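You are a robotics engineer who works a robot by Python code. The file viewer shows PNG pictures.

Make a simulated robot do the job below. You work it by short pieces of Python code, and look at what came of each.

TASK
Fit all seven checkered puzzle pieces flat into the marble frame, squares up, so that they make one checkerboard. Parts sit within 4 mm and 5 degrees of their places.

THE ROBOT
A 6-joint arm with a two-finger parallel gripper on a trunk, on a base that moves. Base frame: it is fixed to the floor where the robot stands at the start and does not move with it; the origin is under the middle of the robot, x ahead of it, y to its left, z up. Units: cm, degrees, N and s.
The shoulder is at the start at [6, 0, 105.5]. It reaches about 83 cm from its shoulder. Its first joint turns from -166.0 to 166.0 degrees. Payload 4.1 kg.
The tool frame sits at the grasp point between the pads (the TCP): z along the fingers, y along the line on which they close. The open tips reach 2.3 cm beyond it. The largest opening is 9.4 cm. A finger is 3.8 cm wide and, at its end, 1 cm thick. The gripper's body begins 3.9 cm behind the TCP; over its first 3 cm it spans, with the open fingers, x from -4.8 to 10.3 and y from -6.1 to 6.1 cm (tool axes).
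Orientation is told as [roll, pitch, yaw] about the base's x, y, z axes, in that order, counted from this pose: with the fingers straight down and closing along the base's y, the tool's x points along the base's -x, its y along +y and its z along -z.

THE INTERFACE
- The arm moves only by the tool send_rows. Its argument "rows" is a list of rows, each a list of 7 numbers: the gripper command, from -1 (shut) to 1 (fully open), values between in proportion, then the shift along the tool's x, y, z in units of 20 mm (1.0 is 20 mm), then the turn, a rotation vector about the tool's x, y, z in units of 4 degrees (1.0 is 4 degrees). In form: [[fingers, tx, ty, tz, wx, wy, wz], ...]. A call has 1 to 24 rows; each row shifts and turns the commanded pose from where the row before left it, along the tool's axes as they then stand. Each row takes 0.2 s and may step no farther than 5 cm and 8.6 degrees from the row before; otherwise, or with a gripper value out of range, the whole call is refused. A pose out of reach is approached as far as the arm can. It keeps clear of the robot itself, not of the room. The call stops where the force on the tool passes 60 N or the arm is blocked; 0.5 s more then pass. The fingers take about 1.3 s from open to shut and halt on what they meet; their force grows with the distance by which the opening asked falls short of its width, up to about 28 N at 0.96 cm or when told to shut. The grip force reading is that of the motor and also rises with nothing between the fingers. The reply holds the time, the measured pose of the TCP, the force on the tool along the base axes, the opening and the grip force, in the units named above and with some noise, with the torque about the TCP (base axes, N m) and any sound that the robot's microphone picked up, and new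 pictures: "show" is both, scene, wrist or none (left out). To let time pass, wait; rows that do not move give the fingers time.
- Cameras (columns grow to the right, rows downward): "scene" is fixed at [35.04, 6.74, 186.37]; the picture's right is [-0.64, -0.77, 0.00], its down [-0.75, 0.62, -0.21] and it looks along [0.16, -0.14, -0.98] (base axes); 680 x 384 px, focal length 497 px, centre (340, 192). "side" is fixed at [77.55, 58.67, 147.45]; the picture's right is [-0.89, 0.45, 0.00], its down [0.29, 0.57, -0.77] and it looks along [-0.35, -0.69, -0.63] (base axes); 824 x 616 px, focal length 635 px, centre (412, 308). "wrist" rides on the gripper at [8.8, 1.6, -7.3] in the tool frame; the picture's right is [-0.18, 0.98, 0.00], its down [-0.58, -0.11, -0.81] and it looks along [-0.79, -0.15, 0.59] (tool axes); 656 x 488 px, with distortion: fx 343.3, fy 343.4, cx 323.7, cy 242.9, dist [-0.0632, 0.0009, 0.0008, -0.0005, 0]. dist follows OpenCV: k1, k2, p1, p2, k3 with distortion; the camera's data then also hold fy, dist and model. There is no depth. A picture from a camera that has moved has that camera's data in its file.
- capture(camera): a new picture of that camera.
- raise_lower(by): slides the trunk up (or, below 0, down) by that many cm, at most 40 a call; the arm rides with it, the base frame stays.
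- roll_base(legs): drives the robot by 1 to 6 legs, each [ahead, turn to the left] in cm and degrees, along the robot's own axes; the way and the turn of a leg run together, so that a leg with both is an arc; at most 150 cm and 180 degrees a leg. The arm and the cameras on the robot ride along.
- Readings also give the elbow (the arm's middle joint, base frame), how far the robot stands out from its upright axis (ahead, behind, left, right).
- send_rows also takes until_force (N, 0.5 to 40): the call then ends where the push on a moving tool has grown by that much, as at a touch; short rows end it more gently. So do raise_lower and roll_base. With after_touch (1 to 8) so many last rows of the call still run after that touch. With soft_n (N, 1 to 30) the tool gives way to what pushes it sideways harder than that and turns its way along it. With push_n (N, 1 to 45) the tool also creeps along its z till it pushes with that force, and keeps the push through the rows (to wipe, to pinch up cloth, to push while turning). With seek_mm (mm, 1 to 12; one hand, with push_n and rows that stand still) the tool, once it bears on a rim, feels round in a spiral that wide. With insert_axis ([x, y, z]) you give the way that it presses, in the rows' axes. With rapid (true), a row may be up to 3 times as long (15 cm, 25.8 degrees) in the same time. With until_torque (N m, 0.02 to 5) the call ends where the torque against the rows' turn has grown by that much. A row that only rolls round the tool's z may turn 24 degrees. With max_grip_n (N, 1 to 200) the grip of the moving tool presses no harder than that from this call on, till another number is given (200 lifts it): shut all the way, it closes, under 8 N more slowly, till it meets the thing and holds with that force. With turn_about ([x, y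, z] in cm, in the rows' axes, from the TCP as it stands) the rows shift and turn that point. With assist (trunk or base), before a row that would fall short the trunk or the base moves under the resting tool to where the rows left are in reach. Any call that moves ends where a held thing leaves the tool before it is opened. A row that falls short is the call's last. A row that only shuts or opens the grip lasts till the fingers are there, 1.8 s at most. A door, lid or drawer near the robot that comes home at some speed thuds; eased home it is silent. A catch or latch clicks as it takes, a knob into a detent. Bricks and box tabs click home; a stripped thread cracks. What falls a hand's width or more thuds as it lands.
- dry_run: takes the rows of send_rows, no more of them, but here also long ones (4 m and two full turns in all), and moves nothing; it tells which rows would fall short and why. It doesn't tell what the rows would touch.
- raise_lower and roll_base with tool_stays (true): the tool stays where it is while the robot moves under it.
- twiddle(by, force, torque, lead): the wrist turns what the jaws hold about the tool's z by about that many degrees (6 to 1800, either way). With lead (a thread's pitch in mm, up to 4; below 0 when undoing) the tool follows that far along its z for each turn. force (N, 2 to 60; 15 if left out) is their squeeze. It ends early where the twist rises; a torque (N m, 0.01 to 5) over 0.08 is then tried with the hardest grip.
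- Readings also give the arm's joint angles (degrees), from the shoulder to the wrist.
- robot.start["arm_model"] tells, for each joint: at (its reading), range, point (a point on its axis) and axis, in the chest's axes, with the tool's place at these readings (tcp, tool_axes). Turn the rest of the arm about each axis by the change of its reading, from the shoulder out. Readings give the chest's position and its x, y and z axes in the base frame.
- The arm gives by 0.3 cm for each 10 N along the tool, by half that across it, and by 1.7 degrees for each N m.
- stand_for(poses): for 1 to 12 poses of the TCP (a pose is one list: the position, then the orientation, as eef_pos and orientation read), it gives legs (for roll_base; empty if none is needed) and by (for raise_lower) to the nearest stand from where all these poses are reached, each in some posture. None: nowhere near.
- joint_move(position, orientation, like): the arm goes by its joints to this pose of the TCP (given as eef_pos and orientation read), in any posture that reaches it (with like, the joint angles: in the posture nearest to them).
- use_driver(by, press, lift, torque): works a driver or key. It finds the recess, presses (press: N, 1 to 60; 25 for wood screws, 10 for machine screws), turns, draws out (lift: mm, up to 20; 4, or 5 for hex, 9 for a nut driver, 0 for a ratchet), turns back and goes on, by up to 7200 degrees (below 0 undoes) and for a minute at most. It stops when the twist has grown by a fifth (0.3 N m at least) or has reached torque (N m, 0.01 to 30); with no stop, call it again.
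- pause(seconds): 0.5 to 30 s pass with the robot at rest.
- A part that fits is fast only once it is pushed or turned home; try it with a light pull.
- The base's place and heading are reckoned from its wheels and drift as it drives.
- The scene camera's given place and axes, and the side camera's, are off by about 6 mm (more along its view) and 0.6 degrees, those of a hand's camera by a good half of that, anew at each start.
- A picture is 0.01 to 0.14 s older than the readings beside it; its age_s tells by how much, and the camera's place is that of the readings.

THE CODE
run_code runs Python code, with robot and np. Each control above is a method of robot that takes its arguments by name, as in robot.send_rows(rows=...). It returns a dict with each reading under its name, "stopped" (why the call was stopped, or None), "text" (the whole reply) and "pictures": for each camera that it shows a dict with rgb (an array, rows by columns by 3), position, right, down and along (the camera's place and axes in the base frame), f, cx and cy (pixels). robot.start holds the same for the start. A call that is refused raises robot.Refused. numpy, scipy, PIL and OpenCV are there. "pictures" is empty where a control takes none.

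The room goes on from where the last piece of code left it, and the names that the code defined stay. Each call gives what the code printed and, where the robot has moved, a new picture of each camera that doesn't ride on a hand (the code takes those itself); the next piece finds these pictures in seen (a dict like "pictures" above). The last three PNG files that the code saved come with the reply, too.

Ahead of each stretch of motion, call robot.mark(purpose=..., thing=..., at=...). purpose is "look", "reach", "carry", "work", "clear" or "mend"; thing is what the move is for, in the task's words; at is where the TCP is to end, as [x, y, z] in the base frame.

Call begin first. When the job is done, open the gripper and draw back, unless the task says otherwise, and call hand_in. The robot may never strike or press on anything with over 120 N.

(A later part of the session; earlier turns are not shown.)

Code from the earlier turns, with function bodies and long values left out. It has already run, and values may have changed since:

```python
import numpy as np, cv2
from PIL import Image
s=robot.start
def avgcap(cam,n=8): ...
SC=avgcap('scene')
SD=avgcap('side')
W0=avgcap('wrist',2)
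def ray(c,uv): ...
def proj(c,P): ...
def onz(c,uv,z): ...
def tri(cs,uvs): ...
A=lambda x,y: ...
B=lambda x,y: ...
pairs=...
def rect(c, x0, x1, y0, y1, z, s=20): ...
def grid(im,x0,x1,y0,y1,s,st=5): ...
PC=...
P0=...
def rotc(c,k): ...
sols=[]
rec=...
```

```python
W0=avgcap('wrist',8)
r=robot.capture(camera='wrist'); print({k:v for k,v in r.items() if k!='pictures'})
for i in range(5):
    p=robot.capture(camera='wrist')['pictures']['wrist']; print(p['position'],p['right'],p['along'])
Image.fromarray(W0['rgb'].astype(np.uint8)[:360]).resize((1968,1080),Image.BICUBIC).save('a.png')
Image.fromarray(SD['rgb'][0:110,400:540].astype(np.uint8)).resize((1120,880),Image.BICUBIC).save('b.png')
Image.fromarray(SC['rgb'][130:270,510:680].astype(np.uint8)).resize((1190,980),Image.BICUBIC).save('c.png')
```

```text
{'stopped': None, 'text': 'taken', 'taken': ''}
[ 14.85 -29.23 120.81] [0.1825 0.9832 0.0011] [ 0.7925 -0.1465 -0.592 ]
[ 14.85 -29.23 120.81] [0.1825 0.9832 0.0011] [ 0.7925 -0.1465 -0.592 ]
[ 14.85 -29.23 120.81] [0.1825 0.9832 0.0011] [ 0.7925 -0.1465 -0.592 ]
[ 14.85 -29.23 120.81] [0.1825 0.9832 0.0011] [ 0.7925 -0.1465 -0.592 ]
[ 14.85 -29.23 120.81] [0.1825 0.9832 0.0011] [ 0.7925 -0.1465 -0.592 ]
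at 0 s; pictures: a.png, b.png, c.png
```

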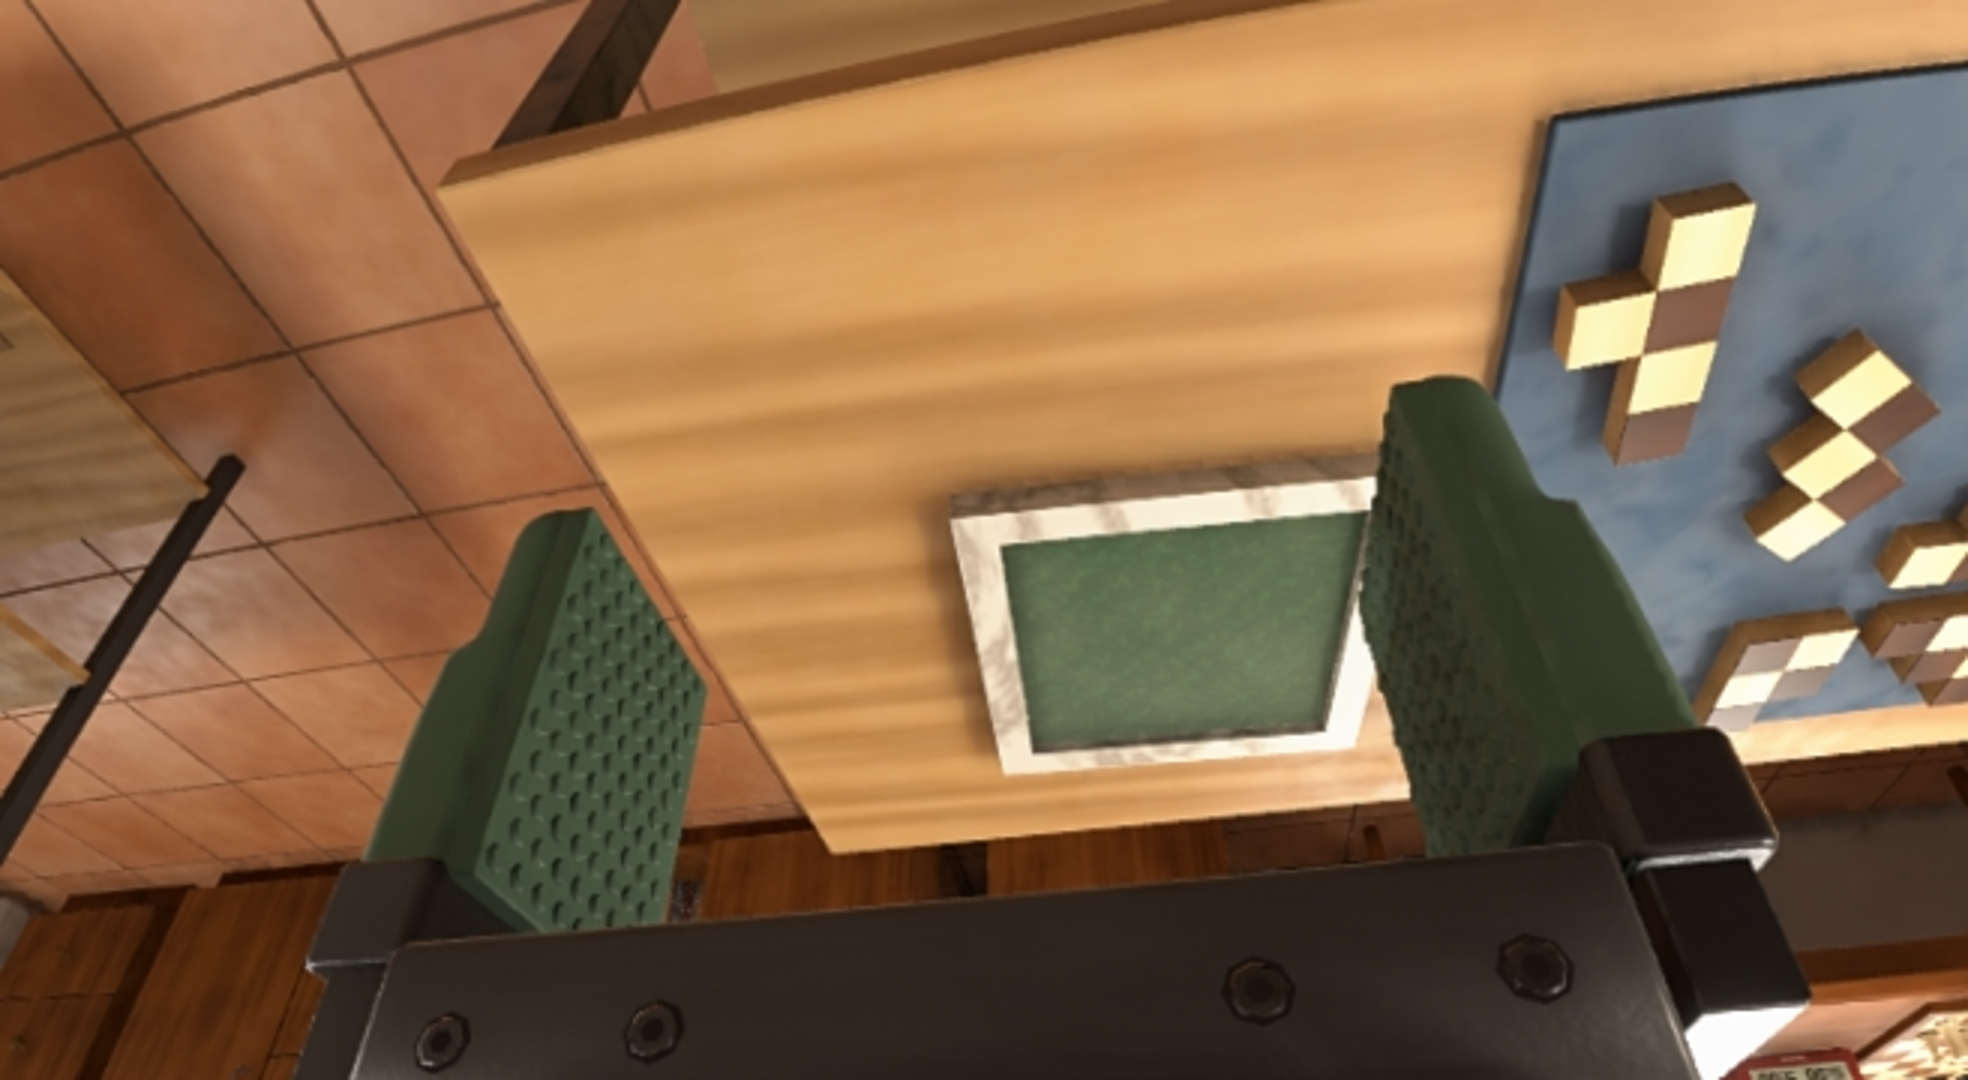

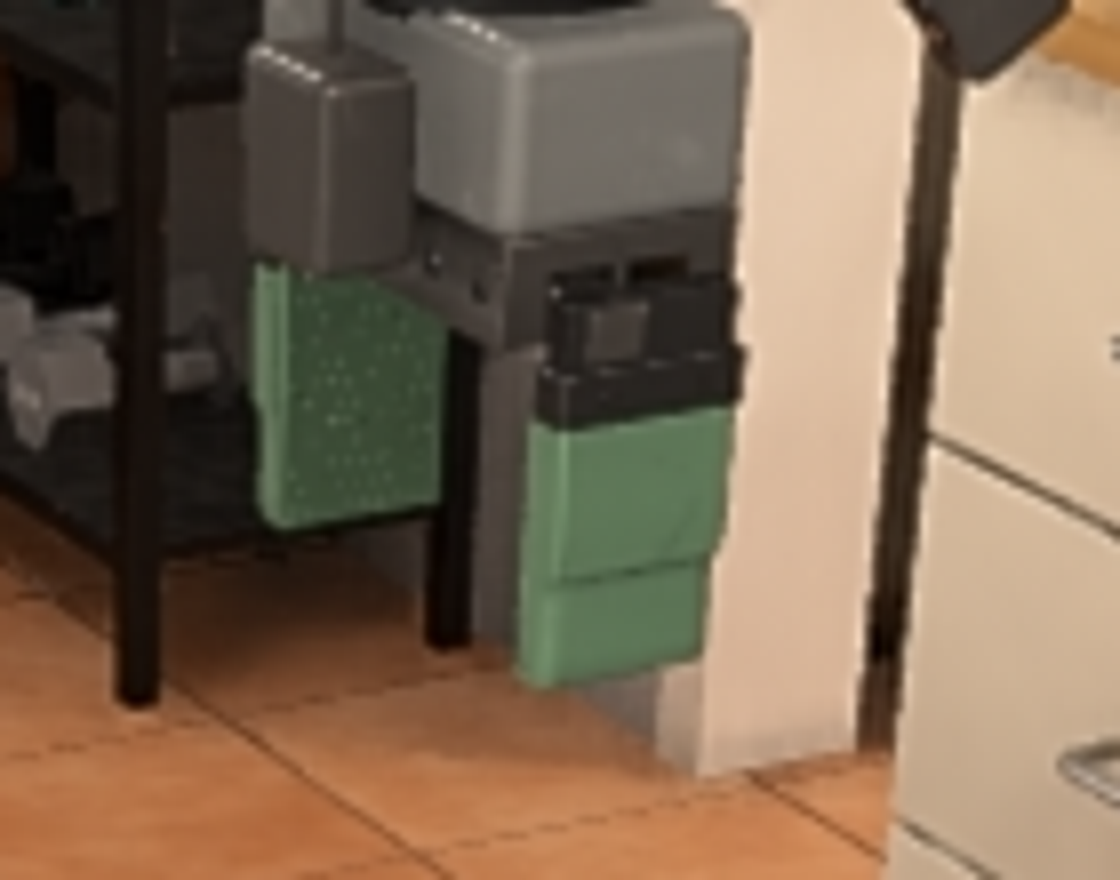

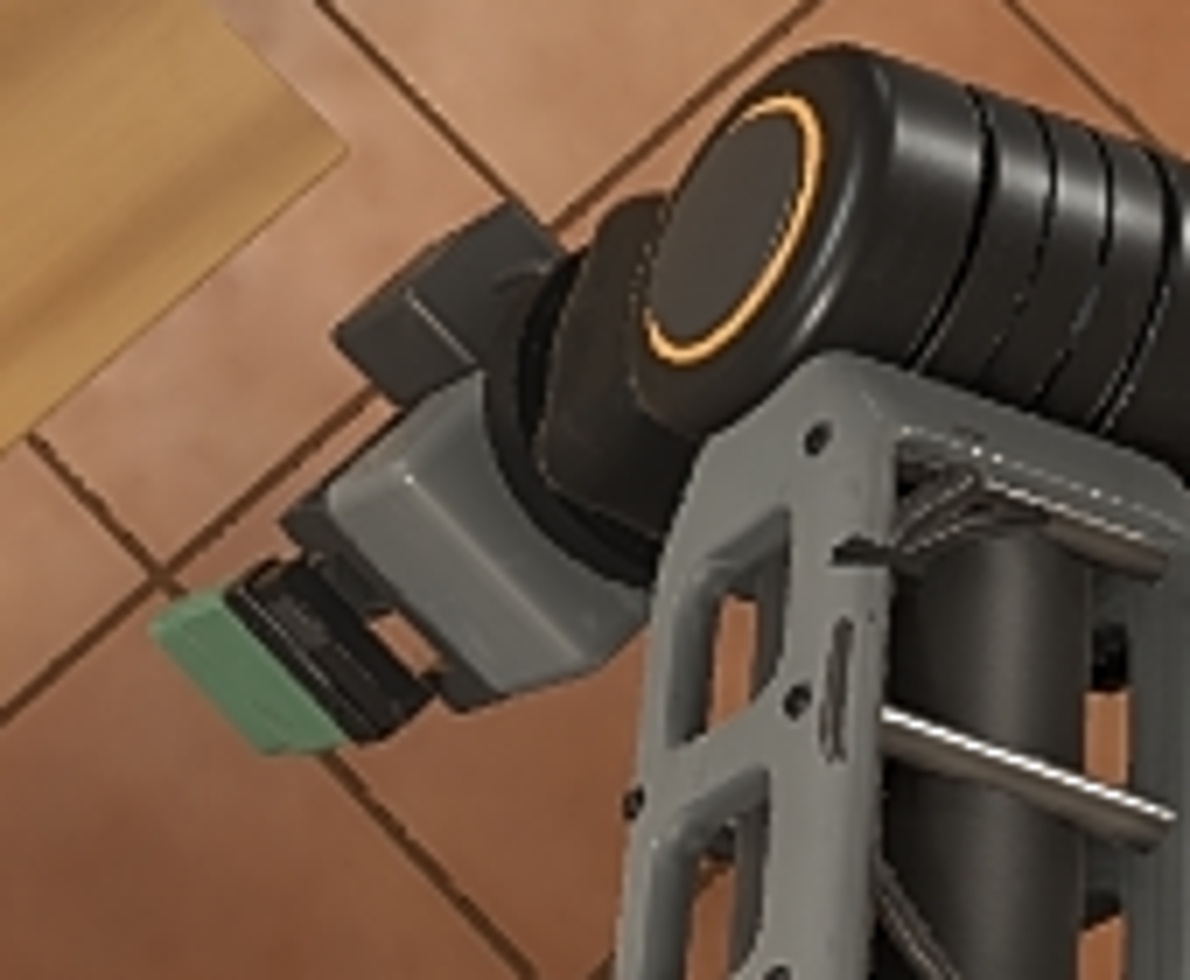

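```python
from scipy.spatial.transform import Rotation as Rot
from scipy.optimize import least_squares
from scipy.spatial import cKDTree
from scipy.ndimage import map_coordinates
R0=np.diag([-1.,1,-1])
def Rori(o): return Rot.from_euler('xyz',o,degrees=True).as_matrix()@R0
def Rv(v): return Rot.from_rotvec(np.radians(v)).as_matrix()
def Rz(a): return Rv([0,0,a])
def Rpose(p): return Rv([p[4],p[5],0])@Rz(p[3])   # pose: x,y,z,yaw,tiltx,tilty
# geom: c,g,hp,Li,Lo,df,hf ; piece origin = top centre of cell(0,0); frame origin = top centre
def lin(**k):
    v=np.zeros(7)
    for a,b in k.items(): v[['c','g','hp','Li','Lo','df','hf'].index(a)]=b
    return v
def piece_edges(n):
    cs=PC[n];E=[];Z=lin();Zb=lin(hp=-1);seenv=set()
    for (i,j) in cs:
        for d in [(1,0),(0,1),(-1,0),(0,-1)]:
            t=(-d[1],d[0])
            if (i+d[0],j+d[1]) in cs:
                if d in[(1,0),(0,1)]:
                    E.append(('in',)+tuple(np.array([lin(c=i+d[0]/2+s*t[0]/2),lin(c=j+d[1]/2+s*t[1]/2),Z]) for s in(-1,1)))
            else:
                ends=[]
                for s in(-1,1):
                    a=(i+s*t[0],j+s*t[1]) in cs; b=(i+s*t[0]+d[0],j+s*t[1]+d[1]) in cs
                    e=-1 if not a else (1 if b else 0)
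                    X=lin(c=i+d[0]/2+s*t[0]/2,g=-d[0]+e*s*t[0]);Y=lin(c=j+d[1]/2+s*t[1]/2,g=-d[1]+e*s*t[1])
                    ends.append((X,Y))
                    if e==-1 and (X[0],Y[0]) not in seenv:
                        seenv.add((X[0],Y[0]));E.append(('vert',np.array([X,Y,Z]),np.array([X,Y,Zb])))
                E.append(('top',)+tuple(np.array([X,Y,Z]) for X,Y in ends))
                E.append(('bot',)+tuple(np.array([X,Y,Zb]) for X,Y in ends))
    return E
def frame_edges():
    E=[];q=[(1,1),(-1,1),(-1,-1),(1,-1)]
    for k in range(4):
        a,b=q[k],q[(k+1)%4]
        for nm,L,z in[('fti','Li',lin()),('fto','Lo',lin()),('fbi','Li',lin(df=-1)),('fbo','Lo',lin(hf=-1))]:
            E.append((nm,)+tuple(np.array([lin(**{L:p[0]/2}),lin(**{L:p[1]/2}),z]) for p in(a,b)))
    return E
EDG={n:piece_edges(n) for n in PC};EDG['frame']=frame_edges()
def boxes(n,G):
    c,g,hp,Li,Lo,df,hf=G
    if n=='frame':
        return [([Li/2,-Lo/2,-hf],[Lo/2,Lo/2,0]),([-Lo/2,-Lo/2,-hf],[-Li/2,Lo/2,0]),([-Lo/2,Li/2,-hf],[Lo/2,Lo/2,0]),([-Lo/2,-Lo/2,-hf],[Lo/2,-Li/2,0])]
    cs=PC[n];o=[]
    for i,j in cs:
        o.append(([(i-.5)*c+g,(j-.5)*c+g,-hp],[(i+.5+((i+1,j) in cs))*c-g,(j+.5)*c-g,0]))
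        if (i,j+1) in cs:o.append(([(i-.5)*c+g,(j-.5)*c+g,-hp],[(i+.5)*c-g,(j+1.5)*c-g,0]))
    return o
def hit(o,P,lo,hi,eps=0.0):
    d=P-o; d=np.where(abs(d)<1e-9,1e-9,d)
    a=(np.array(lo)+eps-o)/d;b=(np.array(hi)-eps-o)/d
    t0=np.minimum(a,b).max(1);t1=np.maximum(a,b).min(1)
    return (t0<t1)&(t0<1)&(t1>0)
def gripboxes(w,wrist):
    m=.15 if wrist else .6
    b=[([-1.9-m,w/2-m,-4],[1.9+m,w/2+1+m,2.3+m]),([-1.9-m,-w/2-1-m,-4],[1.9+m,-w/2+m,2.3+m]),
       ([-2-m,w/2-m,-4],[2+m,w/2+1.5+m,.3+m]),([-2-m,-w/2-1.5-m,-4],[2+m,-w/2+m,.3+m])]
    if wrist: b+=[([-4.8,-6.4,-12],[2.6,6.4,-3.3])]
    else: b+=[([-5.5,-6.8,-30],[5,6.8,-3.0]),([4,-2,-14],[11,5,-4.5])]
    return b
PAR={};PRI={}
def addp(k,v,sig): PAR[k]=np.array(v,float);PRI[k]=(np.array(v,float),np.array(sig,float))
def camof(v,P):
    c=v['cam'];M=np.stack([c['right'],c['down'],c['along']],1);u,_,vt=np.linalg.svd(M);M=u@vt
    e=P['cam_'+v['type']];pos=c['position']+M@e[:3];M=M@Rv(e[3:6])
    if v['type']=='wrist':
        n=P['n_'+v['id']];Q=Rv(n[3:]);pos=v['tcp']+n[:3]+Q@(pos-v['tcp']);M=Q@M
    o={k:c[k] for k in('f','cx','cy','fy','dist','rgb') if k in c};o.update(position=pos,right=M[:,0],down=M[:,1],along=M[:,2]);return o
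def objpose(key,P):
    p=P[key]
    if key.startswith('m_'): return np.array([p[0],p[1],P['zm'][0]+P['G'][2],p[2],0,0])
    if key.startswith('f_'): return np.array([p[0],p[1],P['zf'][0]-P['G'][5]+P['G'][2],p[2],0,0])
    if key.startswith('frame'): return np.array([p[0],p[1],P['zf'][0],p[2],0,0])
    return p
def samples(v,P,step=3.,endm=2.5):
    c=camof(v,P);G=P['G'];out=[];H,W=c['rgb'].shape[:2]
    for n,key in v['objs'].items():
        ps=objpose(key,P);R=Rpose(ps)
        for ei,(kind,a,b) in enumerate(EDG[n]):
            Pa,Pb=R@(a@G)+ps[:3],R@(b@G)+ps[:3]
            ts=np.linspace(0,1,60);Q=Pa+ts[:,None]*(Pb-Pa);D=Q-c['position'];ok=D@c['along']/np.linalg.norm(D,axis=1)>0.55
            if ok.sum()<2: continue
            ts=ts[ok];u=proj(c,Q[ok]);L=np.r_[0,np.cumsum(np.linalg.norm(np.diff(u,axis=0),axis=1))]
            if L[-1]<2*endm+.5: continue
            k=max(1,int((L[-1]-2*endm)/step)+1);ls=np.linspace(endm,L[-1]-endm,k) if k>1 else np.array([L[-1]/2])
            t=np.interp(ls,L,ts);Q=Pa+t[:,None]*(Pb-Pa);u=proj(c,Q);tg=proj(c,Q+1e-3*(Pb-Pa))-u;tg/=np.linalg.norm(tg,axis=1,keepdims=True)
            for q in range(k): out.append((n,kind,ei,a+t[q]*(b-a),Q[q],u[q],tg[q]))
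    S={k:np.array([o[i] for o in out]) for i,k in enumerate(['n','kind','ei','A','Q','u','tg'])}
    ok=(S['u'][:,0]>5)&(S['u'][:,0]<W-6)&(S['u'][:,1]>5)&(S['u'][:,1]<H-6)
    for n,key in v['objs'].items():
        ps=objpose(key,P);R=Rpose(ps);o=(c['position']-ps[:3])@R;Q=(S['Q']-ps[:3])@R
        for lo,hi in boxes(n,G): ok&=~hit(o,Q,lo,hi,0.004)
    o=(c['position']-v['tcp'])@v['R'];Q=(S['Q']-v['tcp'])@v['R']
    for lo,hi in gripboxes(v['w'],v['type']=='wrist'): ok&=~hit(o,Q,lo,hi)
    if v['type']!='wrist':
        wr=v['tcp']-v['R'][:,2]*17.7;el=np.array(v['elbow']);sh=np.array([6,0,105.5])
        D=S['Q']-c['position'];D/=np.linalg.norm(D,axis=1,keepdims=True)
        for a,b in((wr,el+[0,0,3]),(el,sh)):
            for t in np.linspace(0,1,14):
                q=a+t*(b-a)-c['position'];ok&=np.linalg.norm(np.cross(D,q),axis=1)>7.5
    return {k:x[ok] for k,x in S.items()}
def measure(v,P,rng=2.5,sep=3.0,thr=5):
    S=samples(v,P);nr=np.stack([-S['tg'][:,1],S['tg'][:,0]],1);S['nr']=nr
    T=cKDTree(S['u']);ok=np.ones(len(nr),bool);lim=np.full(len(nr),float(rng))
    for i,j in T.query_pairs(2*rng+3):
        if abs(S['tg'][i]@S['tg'][j])>.9:
            d=S['u'][j]-S['u'][i]
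            if abs(d@S['tg'][i])<2.2 and (S['n'][i],S['ei'][i])!=(S['n'][j],S['ei'][j]):
                dn=abs(d@nr[i])
                if dn<sep: ok[i]=ok[j]=False
                lim[i]=min(lim[i],dn/2);lim[j]=min(lim[j],dn/2)
    h=.25;s=np.arange(-rng-2,rng+2.01,h);pr=0
    for a in(-1.2,-.4,.4,1.2):
        U=(S['u'][:,None]+a*S['tg'][:,None]+s[None,:,None]*nr[:,None])
        pr=pr+np.stack([map_coordinates(v['sp'][ch],[U[...,1]-.5,U[...,0]-.5],order=3,prefilter=False,mode='nearest') for ch in range(3)],-1)/4
    gr=np.zeros_like(pr);gr[:,2:-2]=(pr[:,4:]-pr[:,:-4]);gm=np.linalg.norm(gr,axis=2)
    off=np.zeros(len(nr));st=np.zeros(len(nr));sg=np.zeros(len(nr))
    for i in range(len(nr)):
        g=np.where(abs(s)<=lim[i],gm[i],0);k=g.argmax()
        if g[k]<thr or gm[i,k-1]>g[k] or gm[i,k+1]>g[k]: ok[i]=False;continue
        d=gr[i,k]/gm[i,k];w=np.clip(gr[i,k-6:k+7]@d-.35*g[k],0,None);off[i]=(w*s[k-6:k+7]).sum()/w.sum();st[i]=g[k]
        a,b=pr[i,k-6]@abs(d),pr[i,k+6]@abs(d);sg[i]=(a-b)/(a+b+1)
    S['m']=S['u']+off[:,None]*nr;S['st']=st;S['sg']=sg
    S['wt']=np.clip(st/30,.2,1)*np.where(np.isin(S['kind'],['bot','fbo','fbi','vert']),.6,1)
    v['S']={k:x[ok] for k,x in S.items()}
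    v['idx']={n:np.where(v['S']['n']==n)[0] for n in v['objs']}
def vres(v,P):
    S=v['S'];L=S['A']@P['G'];Q=np.zeros_like(L)
    for n,key in v['objs'].items():
        i=v['idx'][n]
        if len(i): ps=objpose(key,P);Q[i]=L[i]@Rpose(ps).T+ps[:3]
    return ((proj(camof(v,P),Q)-S['m'])*S['nr']).sum(1)+P['cam_'+v['type']][6]*S['sg']
def deps(v): return {'G','zm','zf','cam_'+v['type'],'n_'+v['id']}|set(v['objs'].values())
COV={}
def solve(views,keys,its=5,sig=.6,cs=.5):
    offs=np.cumsum([0]+[len(PAR[k]) for k in keys]);N=offs[-1]
    for it in range(its):
        Hs=np.zeros((N,N));b=np.zeros(N)
        for v in views:
            if len(v['S']['u'])==0: continue
            r=vres(v,PAR);w=v['S']['wt']**2/sig**2/(1+(r/cs)**2);cols=[];J=[];dp=deps(v)
            for k,o in zip(keys,offs):
                if k in dp:
                    for q in range(len(PAR[k])):
                        P=dict(PAR);P[k]=PAR[k].copy();P[k][q]+=1e-4;J.append((vres(v,P)-r)/1e-4);cols.append(o+q)
            if not cols: continue
            J=np.array(J);Hs[np.ix_(cols,cols)]+=(J*w)@J.T;b[cols]-=(J*w)@r
        for k,o in zip(keys,offs):
            m,s_=PRI[k];i=np.arange(o,o+len(m));Hs[i,i]+=1/s_**2;b[i]-=(PAR[k]-m)/s_**2
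        d=np.linalg.solve(Hs,b)
        for k,o in zip(keys,offs): PAR[k]=PAR[k]+d[o:o+len(PAR[k])]
    sd=np.sqrt(np.diag(np.linalg.inv(Hs)))
    for k,o in zip(keys,offs): COV[k]=sd[o:o+len(PAR[k])]
def fit(views,keys,rngs=(5,3,2,2),verbose=True):
    for rg in rngs:
        for v in views: measure(v,PAR,rg if v['type']=='wrist' else min(rg,4))
        solve(views,keys,its=4,cs=max(.4,rg/4))
    if verbose:
        for v in views:
            r=vres(v,PAR) if len(v['S']['u']) else np.zeros(1);print(v['id'],len(r),'mad %.2f'%np.median(abs(r)),end='; ')
        print()
        for k in keys: print(k,PAR[k].round(3),'+-',COV[k].round(3))
from scipy.ndimage import spline_filter
def mkview(id,type,cam,st,objs):
    v=dict(id=id,type=type,cam=cam,tcp=np.array(st['eef_pos']),R=Rori(st['orientation']),w=st['grip_width'],elbow=st['elbow'],objs=dict(objs))
    v['sp']=[spline_filter(np.asarray(cam['rgb'],float)[...,i],3).astype(np.float32) for i in range(3)]
    if type=='wrist': addp('n_'+id,np.zeros(6),[.04]*3+[.1]*3)
    return v
def overlay(v,fn,sc=2,crop=None):
    im=np.clip(v['cam']['rgb'],0,255).astype(np.uint8);S=samples(v,PAR,step=3,endm=.5)
    if crop is None: crop=(0,0,im.shape[1],im.shape[0])
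    im=cv2.resize(im[crop[1]:crop[3],crop[0]:crop[2]],None,fx=sc,fy=sc,interpolation=cv2.INTER_CUBIC)
    for u in S['u']: cv2.circle(im,tuple(int(round(a*16)) for a in (u-crop[:2])*sc-.5),16,(255,0,0),-1,cv2.LINE_AA,4)
    Image.fromarray(im).save(fn)
np.set_printoptions(suppress=True,linewidth=160)
addp('G',[2.9,.03,1.8,17.6,21.6,1.0,1.8],[.2,.1,.3,1,1,.5,.5])
addp('zm',[84.4],[2]);addp('zf',[85.8],[2]);addp('frame',[58.7,-23.9,-2.7],[3,3,5])
for n,p in P0.items(): addp('m_'+n,[p[0]+.3,p[1]-.25,p[2]],[3,3,10])
addp('cam_scene',np.zeros(7),[.5,.5,.9,.5,.5,.5,.5]);addp('cam_side',np.zeros(7),[.5,.5,.9,.5,.5,.5,.5]);addp('cam_wrist',np.zeros(7),[.3,.3,.45,.3,.3,.3,.5])
OBJ={n:'m_'+n for n in PC};OBJ['frame']='frame'
V=[mkview('sc0','scene',SC,s,OBJ),mkview('sd0','side',SD,s,OBJ),mkview('w0','wrist',W0,s,OBJ)]
for v in V: fit([v],['cam_'+v['type']],rngs=(6,6,4,3))
fit(V,list(PAR),rngs=(3,3,2,2))
overlay(V[0],'a.png',4,(140,45,460,340));overlay(V[1],'b.png',3,(190,220,560,570));overlay(V[2],'c.png',4,(300,40,656,280))
```

```text
sc0 392 mad 0.16; 
cam_scene [-0.083  0.413  0.428  0.452  0.044 -0.086  0.273] +- [0.241 0.267 0.06  0.145 0.132 0.037 0.079]
sd0 1136 mad 0.37; 
cam_side [-0.136 -0.134 -0.682 -0.072  0.39  -0.206  0.379] +- [0.053 0.054 0.038 0.034 0.034 0.025 0.06 ]
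w0 284 mad 0.60; 
cam_wrist [ 0.089  0.607 -0.928  0.684 -0.233 -0.397  1.488] +- [0.124 0.105 0.1   0.132 0.135 0.04  0.166]
sc0 402 mad 0.08; sd0 1151 mad 0.08; w0 260 mad 0.42; 
G [ 2.943  0.014  1.618 17.702 21.576  0.8    1.741] +- [0.019 0.006 0.022 0.113 0.135 0.04  0.035]
zm [83.941] +- [0.37]
zf [85.035] +- [0.368]
frame [ 58.938 -24.292  -2.489] +- [0.35  0.281 0.214]
m_H [64.207 15.523  2.662] +- [0.341 0.319 0.26 ]
m_P [64.534  7.809  3.157] +- [0.343 0.298 0.322]
m_F1 [63.718 -4.623 32.703] +- [0.346 0.276 0.318]
m_Y2 [58.196 13.588  0.464] +- [0.32  0.308 0.254]
m_F2 [44.63  19.106  2.278] +- [0.289 0.32  0.28 ]
m_W [ 46.323   4.596 -39.085] +- [0.292 0.278 0.302]
m_Y1 [38.688 -4.527  5.632] +- [0.286 0.262 0.316]
cam_scene [-0.464 -0.169  1.16   0.247  0.34  -0.254  0.292] +- [0.338 0.337 0.501 0.168 0.167 0.202 0.077]
cam_side [ 0.154  0.161  0.119 -0.123 -0.002 -0.282  0.386] +- [0.354 0.336 0.58  0.063 0.165 0.139 0.06 ]
cam_wrist [-0.117  0.082 -0.486  0.503 -0.403 -0.319  1.207] +- [0.273 0.261 0.331 0.18  0.19  0.158 0.214]
n_w0 [-0.003 -0.002  0.003 -0.042  0.066 -0.013] +- [0.04  0.04  0.04  0.096 0.096 0.097]
at 0 s; pictures: a.png, b.png, c.png
```

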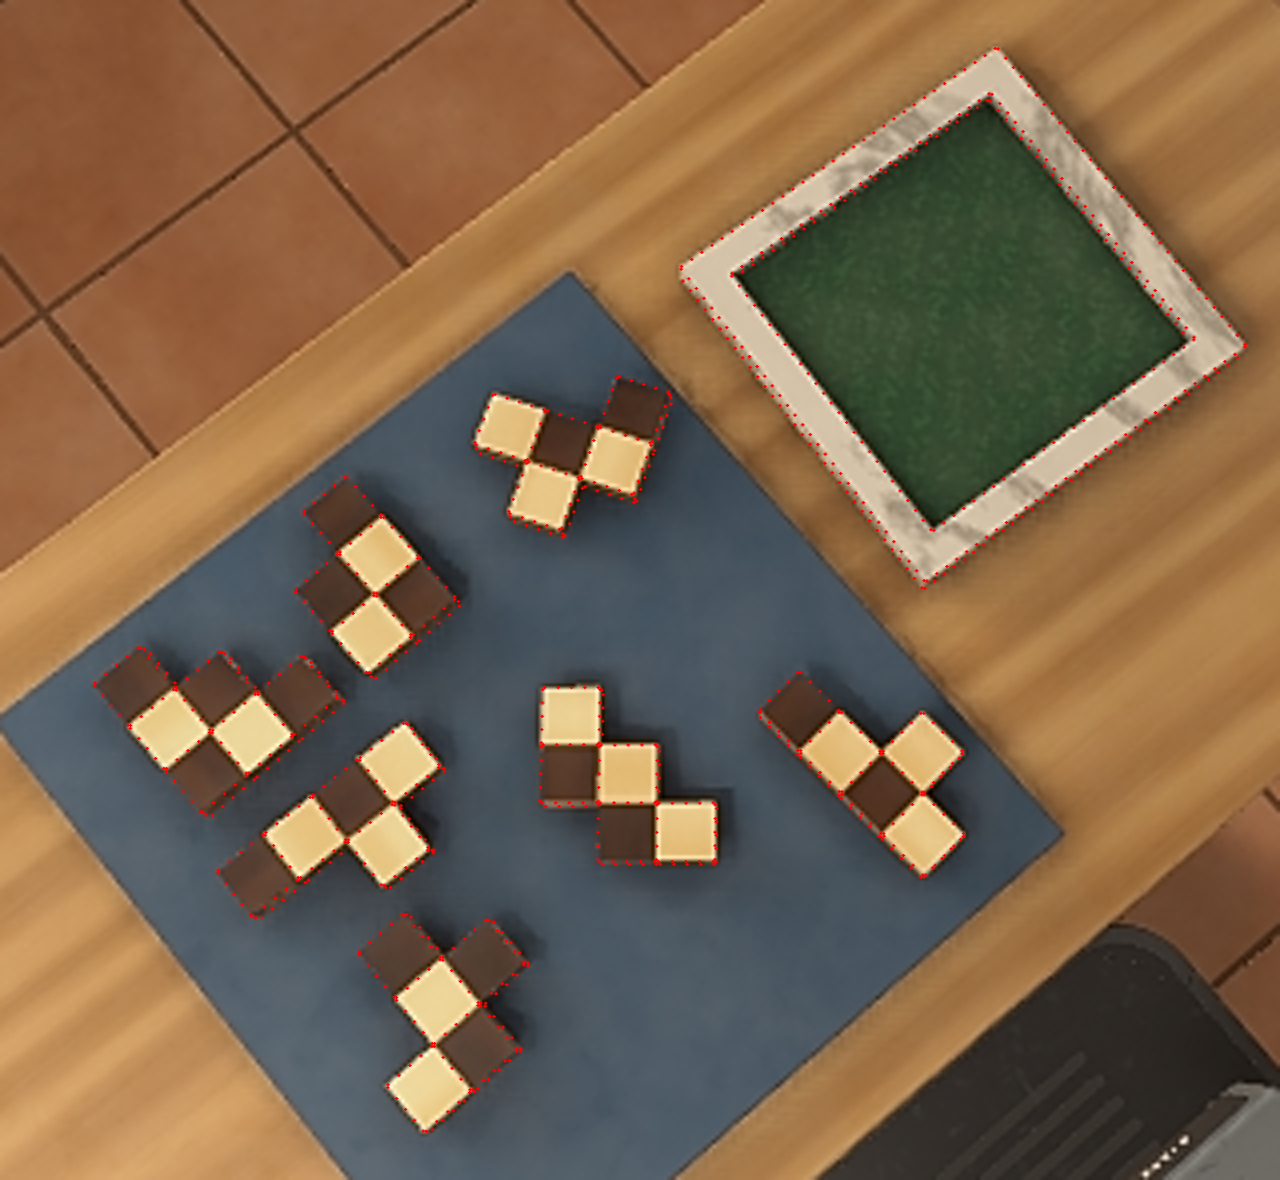

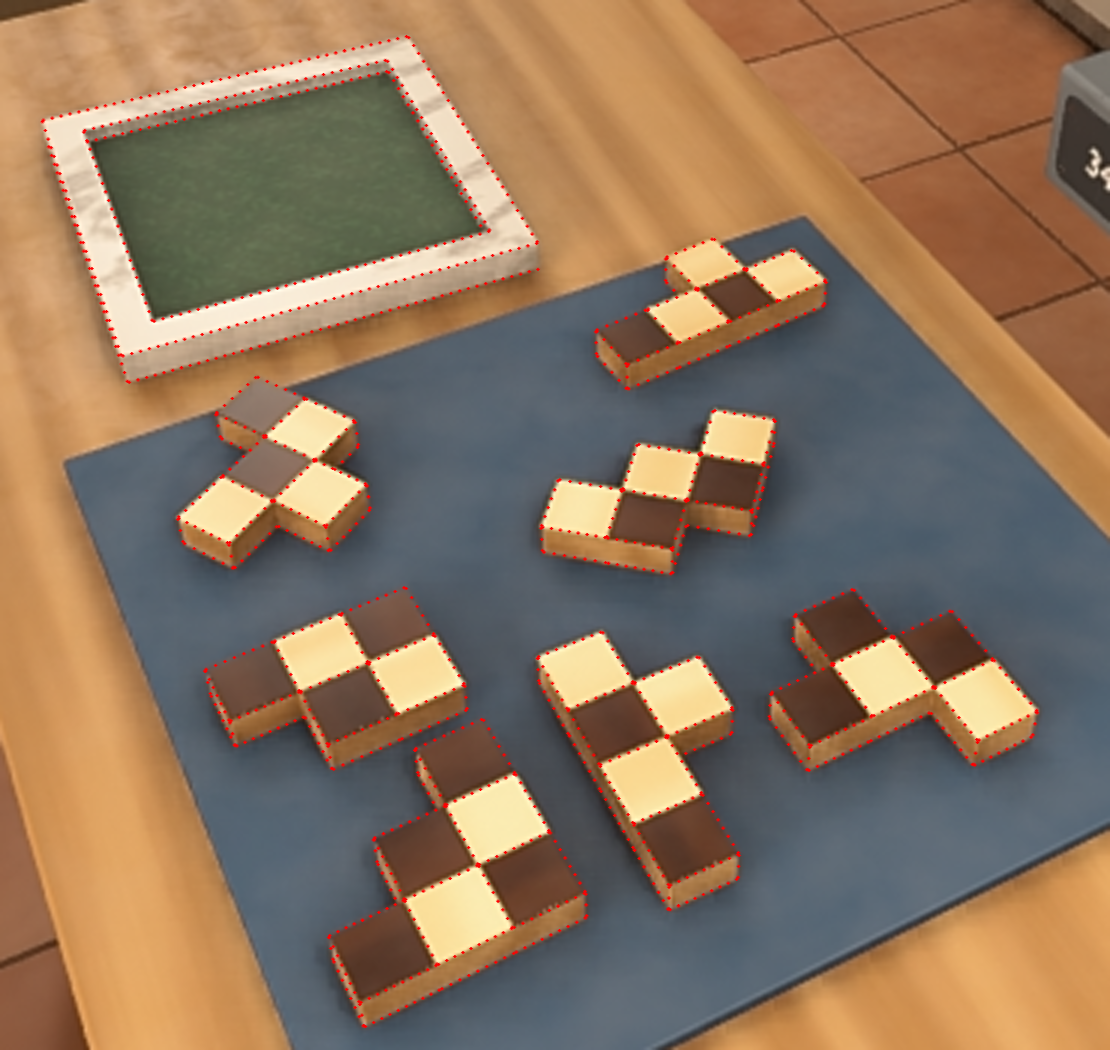

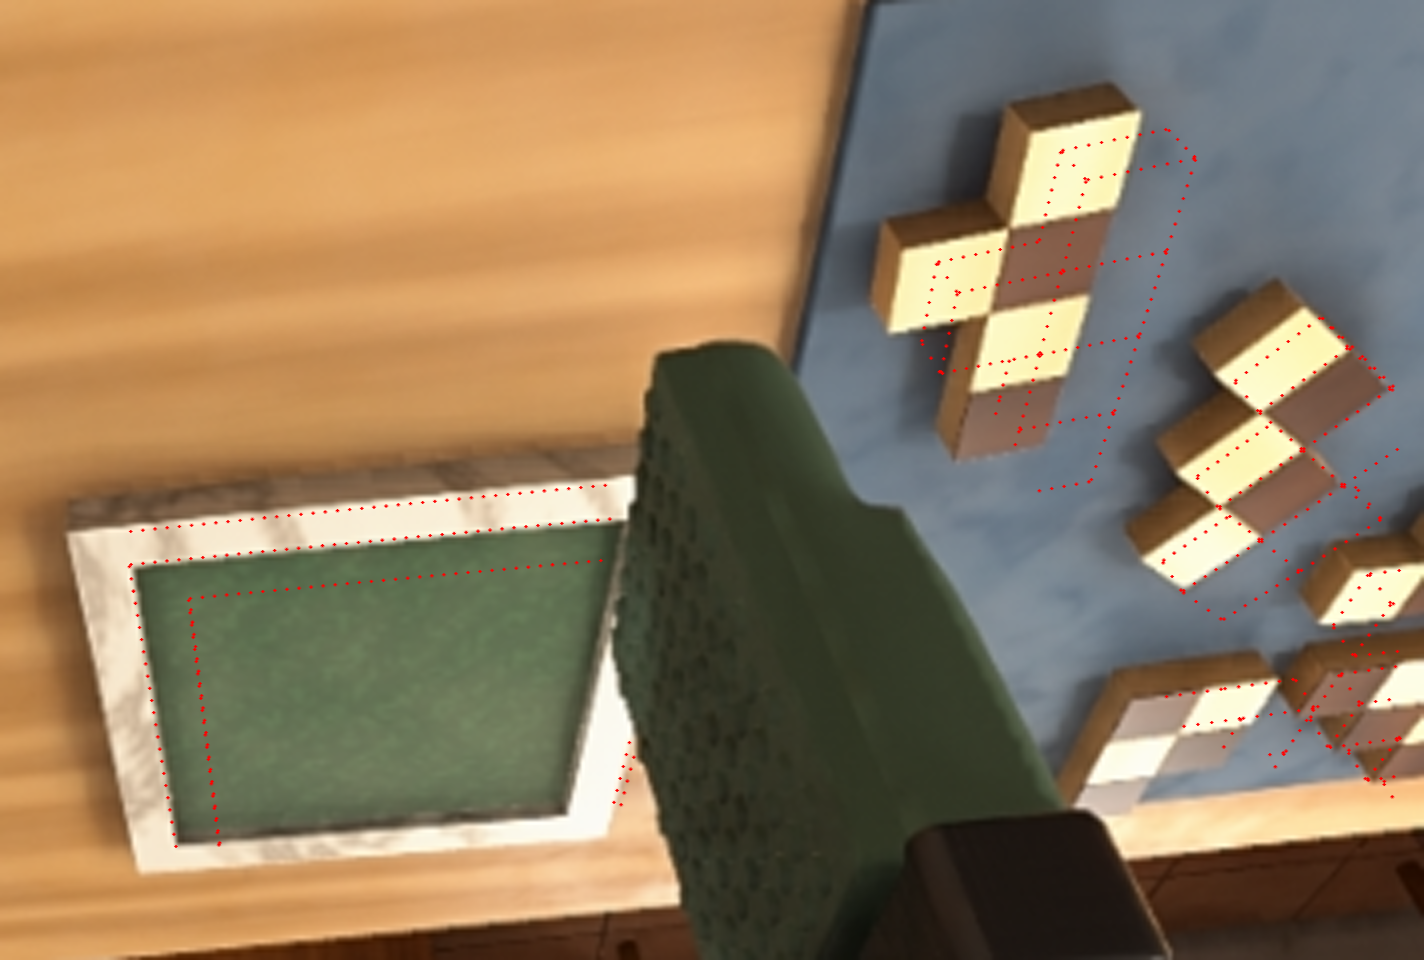

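```python
def wpt(key,loc,P=None):
    ps=objpose(key,P or PAR);return Rpose(ps)@np.array(loc,float)+ps[:3]
c_=PAR['G'][0];Lo=PAR['G'][4];Li=PAR['G'][3]
Cw=lambda x,y:(300+x/4,40+y/4)
cor=[(wpt('frame',[-Lo/2,-Lo/2,0]),Cw(67,533)),(wpt('frame',[Lo/2,-Lo/2,0]),Cw(139,873)),(wpt('frame',[Lo/2,Lo/2,0]),Cw(605,835)),
(wpt('m_Y1',[c_/2,-c_/2,0]),Cw(1008,228)),(wpt('m_Y1',[-c_/2,c_/2,0]),Cw(1141,111)),(wpt('m_W',[c_/2,c_/2,0]),Cw(1260,412)),(wpt('m_W',[1.5*c_,1.5*c_,0]),Cw(1218,507))]
print([(proj(W0,a)[0]-b).round(1) for a,b in cor])
def f(e):
    P=dict(PAR);P['cam_wrist']=np.r_[e,0];P['n_w0']=np.zeros(6);c=camof(V[2],P)
    return np.r_[np.concatenate([proj(c,a)[0]-b for a,b in cor]),e/1.]
e=least_squares(f,np.zeros(6)).x;print(e,f(e).round(1))
PAR['cam_wrist']=np.r_[e,.3];PAR['n_w0']=np.zeros(6)
fit(V,list(PAR),rngs=(3,3,2,2))
overlay(V[2],'c.png',4,(300,40,656,280))
# fingers in the wrist picture
for P in (dict(PAR,cam_wrist=np.zeros(7),n_w0=np.zeros(6)),dict(PAR,n_w0=np.zeros(6))):
    c=camof(V[2],P);print((proj(c,[V[2]['tcp']+V[2]['R']@np.array(q) for q in [(1.9,-4.7,2.3),(-1.9,-4.7,2.3),(1.9,4.7,2.3),(-1.9,4.7,2.3)]])*3).round(0).tolist())
```

```text
[array([11.7,  4.5]), array([8.3, 3.1]), array([7.9, 3.4]), array([11.7,  5.5]), array([12.5,  5.8]), array([8.8, 4.5]), array([8.6, 3.6])]
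[ 1.70582317  0.33593309  0.14793342 -0.25774848 -0.10619634 -0.1140987 ] [ 0.3  0.3  0.  -0.1 -0.1  0.4  0.   0.2  0.6 -0.2 -0.5  0.1 -0.3 -0.4  1.7  0.3  0.1 -0.3 -0.1 -0.1]
sc0 403 mad 0.06; sd0 1152 mad 0.07; w0 547 mad 0.11; 
G [ 2.995  0.019  1.667 18.034 22.006  0.79   1.724] +- [0.019 0.006 0.02  0.113 0.136 0.039 0.032]
zm [83.026] +- [0.364]
zf [84.093] +- [0.363]
frame [ 58.774 -25.822  -2.457] +- [0.338 0.274 0.204]
m_H [64.104 14.784  2.719] +- [0.336 0.314 0.249]
m_P [64.442  6.934  3.171] +- [0.337 0.292 0.313]
m_F1 [63.627 -5.718 32.733] +- [0.338 0.27  0.312]
m_Y2 [57.994 12.812  0.496] +- [0.315 0.302 0.244]
m_F2 [44.195 18.422  2.304] +- [0.285 0.312 0.272]
m_W [ 45.935   3.648 -38.889] +- [0.286 0.268 0.273]
m_Y1 [38.167 -5.627  5.576] +- [0.279 0.249 0.248]
cam_scene [ 0.074 -0.386  0.22   0.297  0.634 -0.294  0.277] +- [0.329 0.333 0.504 0.165 0.157 0.193 0.077]
cam_side [ 0.139  0.057 -0.047 -0.118 -0.075 -0.286  0.397] +- [0.353 0.333 0.576 0.059 0.156 0.133 0.058]
cam_wrist [ 0.169  0.016 -0.24   0.006 -0.258 -0.22   0.21 ] +- [0.27  0.26  0.329 0.122 0.173 0.144 0.088]
n_w0 [-0.001  0.003  0.001 -0.038  0.008 -0.012] +- [0.04  0.04  0.04  0.095 0.095 0.097]
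[[569.0, 452.0], [694.0, 657.0], [1397.0, 322.0], [1359.0, 573.0]]
[[569.0, 455.0], [692.0, 656.0], [1379.0, 330.0], [1346.0, 576.0]]
at 0 s; pictures: c.png
```

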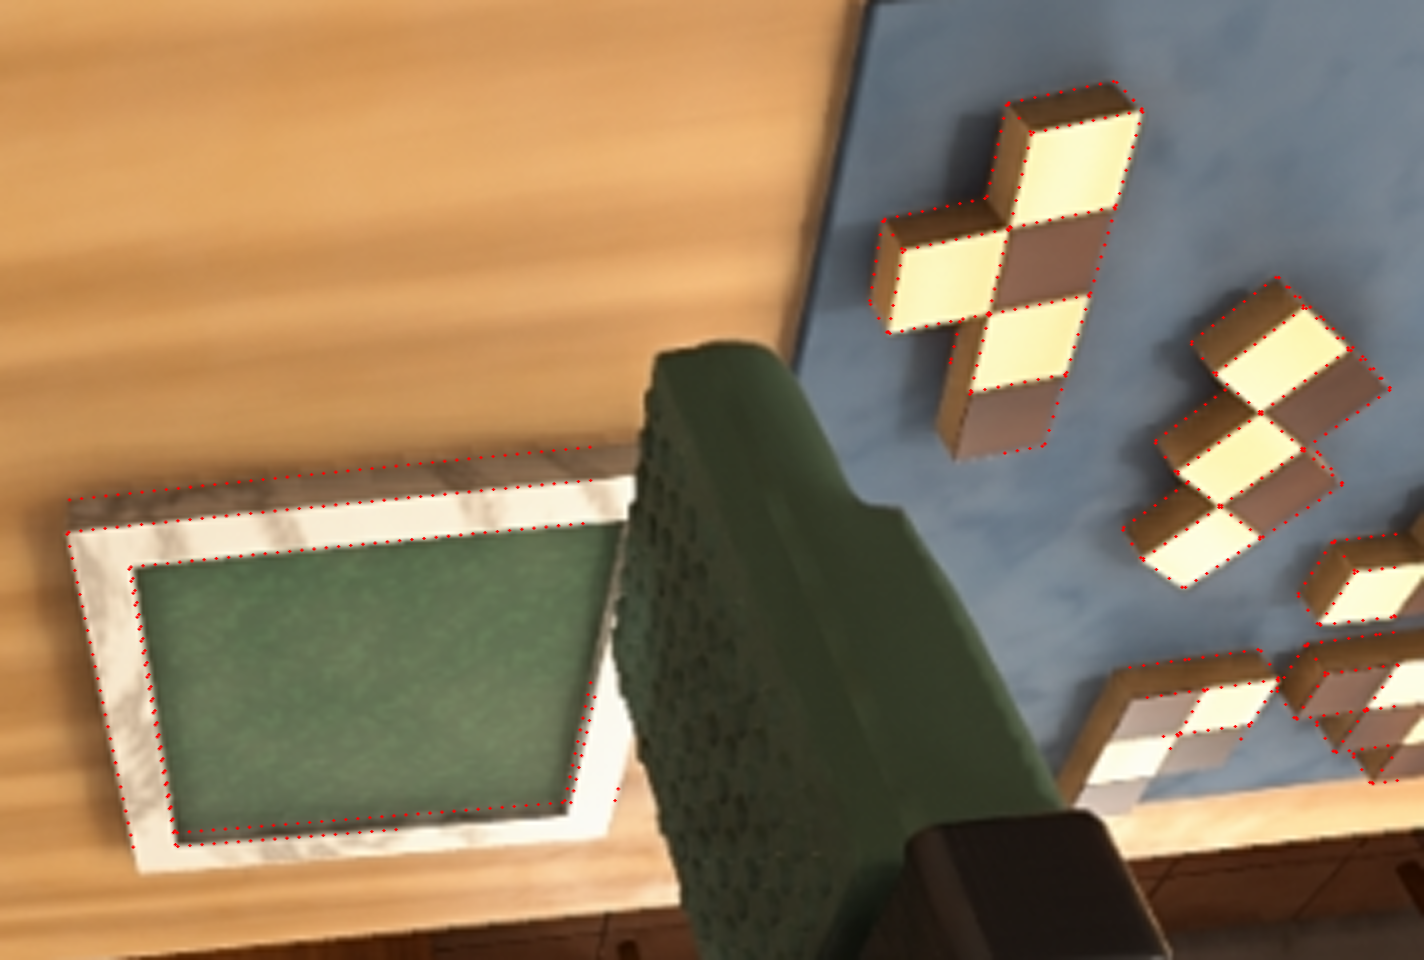

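```python
SOL=sols[3]
# grasp: local cell coords of the TCP, tool yaw relative to piece, width in cells
GR={'Y1':((1,-.5),0,2),'F2':((1.25,-.5),0,2),'Y2':((-.5,.78),-90,2),'F1':((1,1.25),-90,1),'W':((.5,.75),90,2),'P':((.75,.5),0,2),'H':((.5,.75),0,2)}
def nominal(n):
    k,a,b=SOL[n][:3];c=PAR['G'][0];p=wpt('frame',[(a-2.5)*c,(b-2.5)*c,0]);return np.array([p[0],p[1],(PAR['frame'][2]+90*k+180)%360-180])
def gpose(n,p):
    (i,j),dy,w=GR[n];c=PAR['G'][0];q=Rz(p[2])@[i*c,j*c,0];return np.array([p[0]+q[0],p[1]+q[1],(p[2]+dy+180)%360-180])
poses=[]
for n in GR:
    a,b=gpose(n,PAR['m_'+n]),gpose(n,nominal(n));k,aa,bb=SOL[n][:3]
    print(n,a.round(1),b.round(1),np.hypot(a[0]-6,a[1]).round(1),np.hypot(b[0]-6,b[1]).round(1),np.add(rotc(GR[n][0],k),(aa,bb)))
    poses+=[[a[0],a[1],86.3,0,0,a[2]],[b[0],b[1],86.6,0,0,b[2]]]
poses=np.array(poses).tolist()
print(robot.stand_for(poses=poses[:12]))
for i in (3,5,10,12): print(i,robot.stand_for(poses=[poses[i]])['text'])
cs,cd,cw=[camof(v,PAR) for v in V]
zt=PAR['zf'][0]-PAR['G'][6];print('table',zt,onz(cs,[(559,152),(293,384)],zt))
for z in (10,20,30): print('base',z,onz(cs,[(420,276),(322,362),(437,290)],z).round(1).tolist())
print('chest',tri([cs,cd],[(452,316),(545,242)]),onz(cd,[(545,242),(668,362)],89))
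for z in (10,20,30,40,50): print('shelf',z,onz(cw,[(238,29),(224,2)],z).round(1).tolist())
Image.fromarray(np.clip(W0['rgb'][0:90,120:460]*1.5,0,255).astype(np.uint8)).resize((1360,360),Image.BICUBIC).save('a.png')
Image.fromarray(np.clip(255*(SD['rgb'][200:616,520:824]/255)**.6,0,255).astype(np.uint8)).resize((912,1248),Image.BICUBIC).save('b.png')
```

```text
Y1 [41.3 -6.8  5.6] [ 60.5 -19.9  -2.5] 35.9 58.0 [3.  4.5]
F2 [48.  17.1  2.3] [ 61.8 -25.2 -92.5] 45.3 61.2 [3.5  2.75]
Y2 [ 56.5  15.1 -89.5] [ 64.5 -31.2 -92.5] 52.7 66.3 [4.5  0.78]
F1 [ 64.1  -1.  -57.3] [ 56.3 -30.2  -2.5] 58.1 58.7 [1.75 1.  ]
W [48.5  4.5 51.1] [ 53.8 -19.6  -2.5] 42.7 51.7 [0.75 4.5 ]
P [66.6  8.6  3.2] [ 53.3 -31.6  -2.5] 61.2 56.9 [0.75 0.5 ]
H [65.5 17.1  2.7] [ 55.  -25.7  87.5] 61.9 55.3 [1.25 2.5 ]
{'stopped': None, 'text': 'legs: None\nby: None', 'legs': None, 'by': None, 'pictures': {}}
3 legs: [[0.0, -90.0], [22.5, 0.0], [0.0, 90.0]]
by: 0.0
5 legs: [[0.0, -90.0], [22.5, 0.0], [0.0, 90.0]]
by: 0.0
10 legs: []
by: 0.0
12 legs: [[0.0, -90.0], [-7.5, 0.0], [0.0, 90.0]]
by: 0.0
table 82.36941881582108 [[ 29.09641692 -52.22477721  82.36941882]
 [ 28.35508706  22.49215482  82.36941882]]
base 10 [[23.3, -22.8, 10.0], [22.8, 21.8, 10.0], [16.0, -24.2, 10.0]]
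base 20 [[24.0, -21.1, 20.0], [23.5, 20.9, 20.0], [17.1, -22.5, 20.0]]
base 30 [[24.7, -19.5, 30.0], [24.2, 20.1, 30.0], [18.2, -20.7, 30.0]]
chest (array([19.19801293, -9.21953144, 89.82597322]), [np.float64(0.17020063712932734), np.float64(0.17020063712933328)]) [[ 18.22624456 -10.0887286   89.        ]
 [ 20.49879828  20.38357395  89.        ]]
shelf 10 [[51.7, -62.7, 10.0], [43.8, -64.0, 10.0]]
shelf 20 [[48.3, -59.7, 20.0], [41.2, -60.8, 20.0]]
shelf 30 [[45.0, -56.7, 30.0], [38.6, -57.7, 30.0]]
shelf 40 [[41.7, -53.6, 40.0], [36.0, -54.5, 40.0]]
shelf 50 [[38.3, -50.6, 50.0], [33.3, -51.4, 50.0]]
at 0 s; pictures: scene, side, a.png, b.png
```

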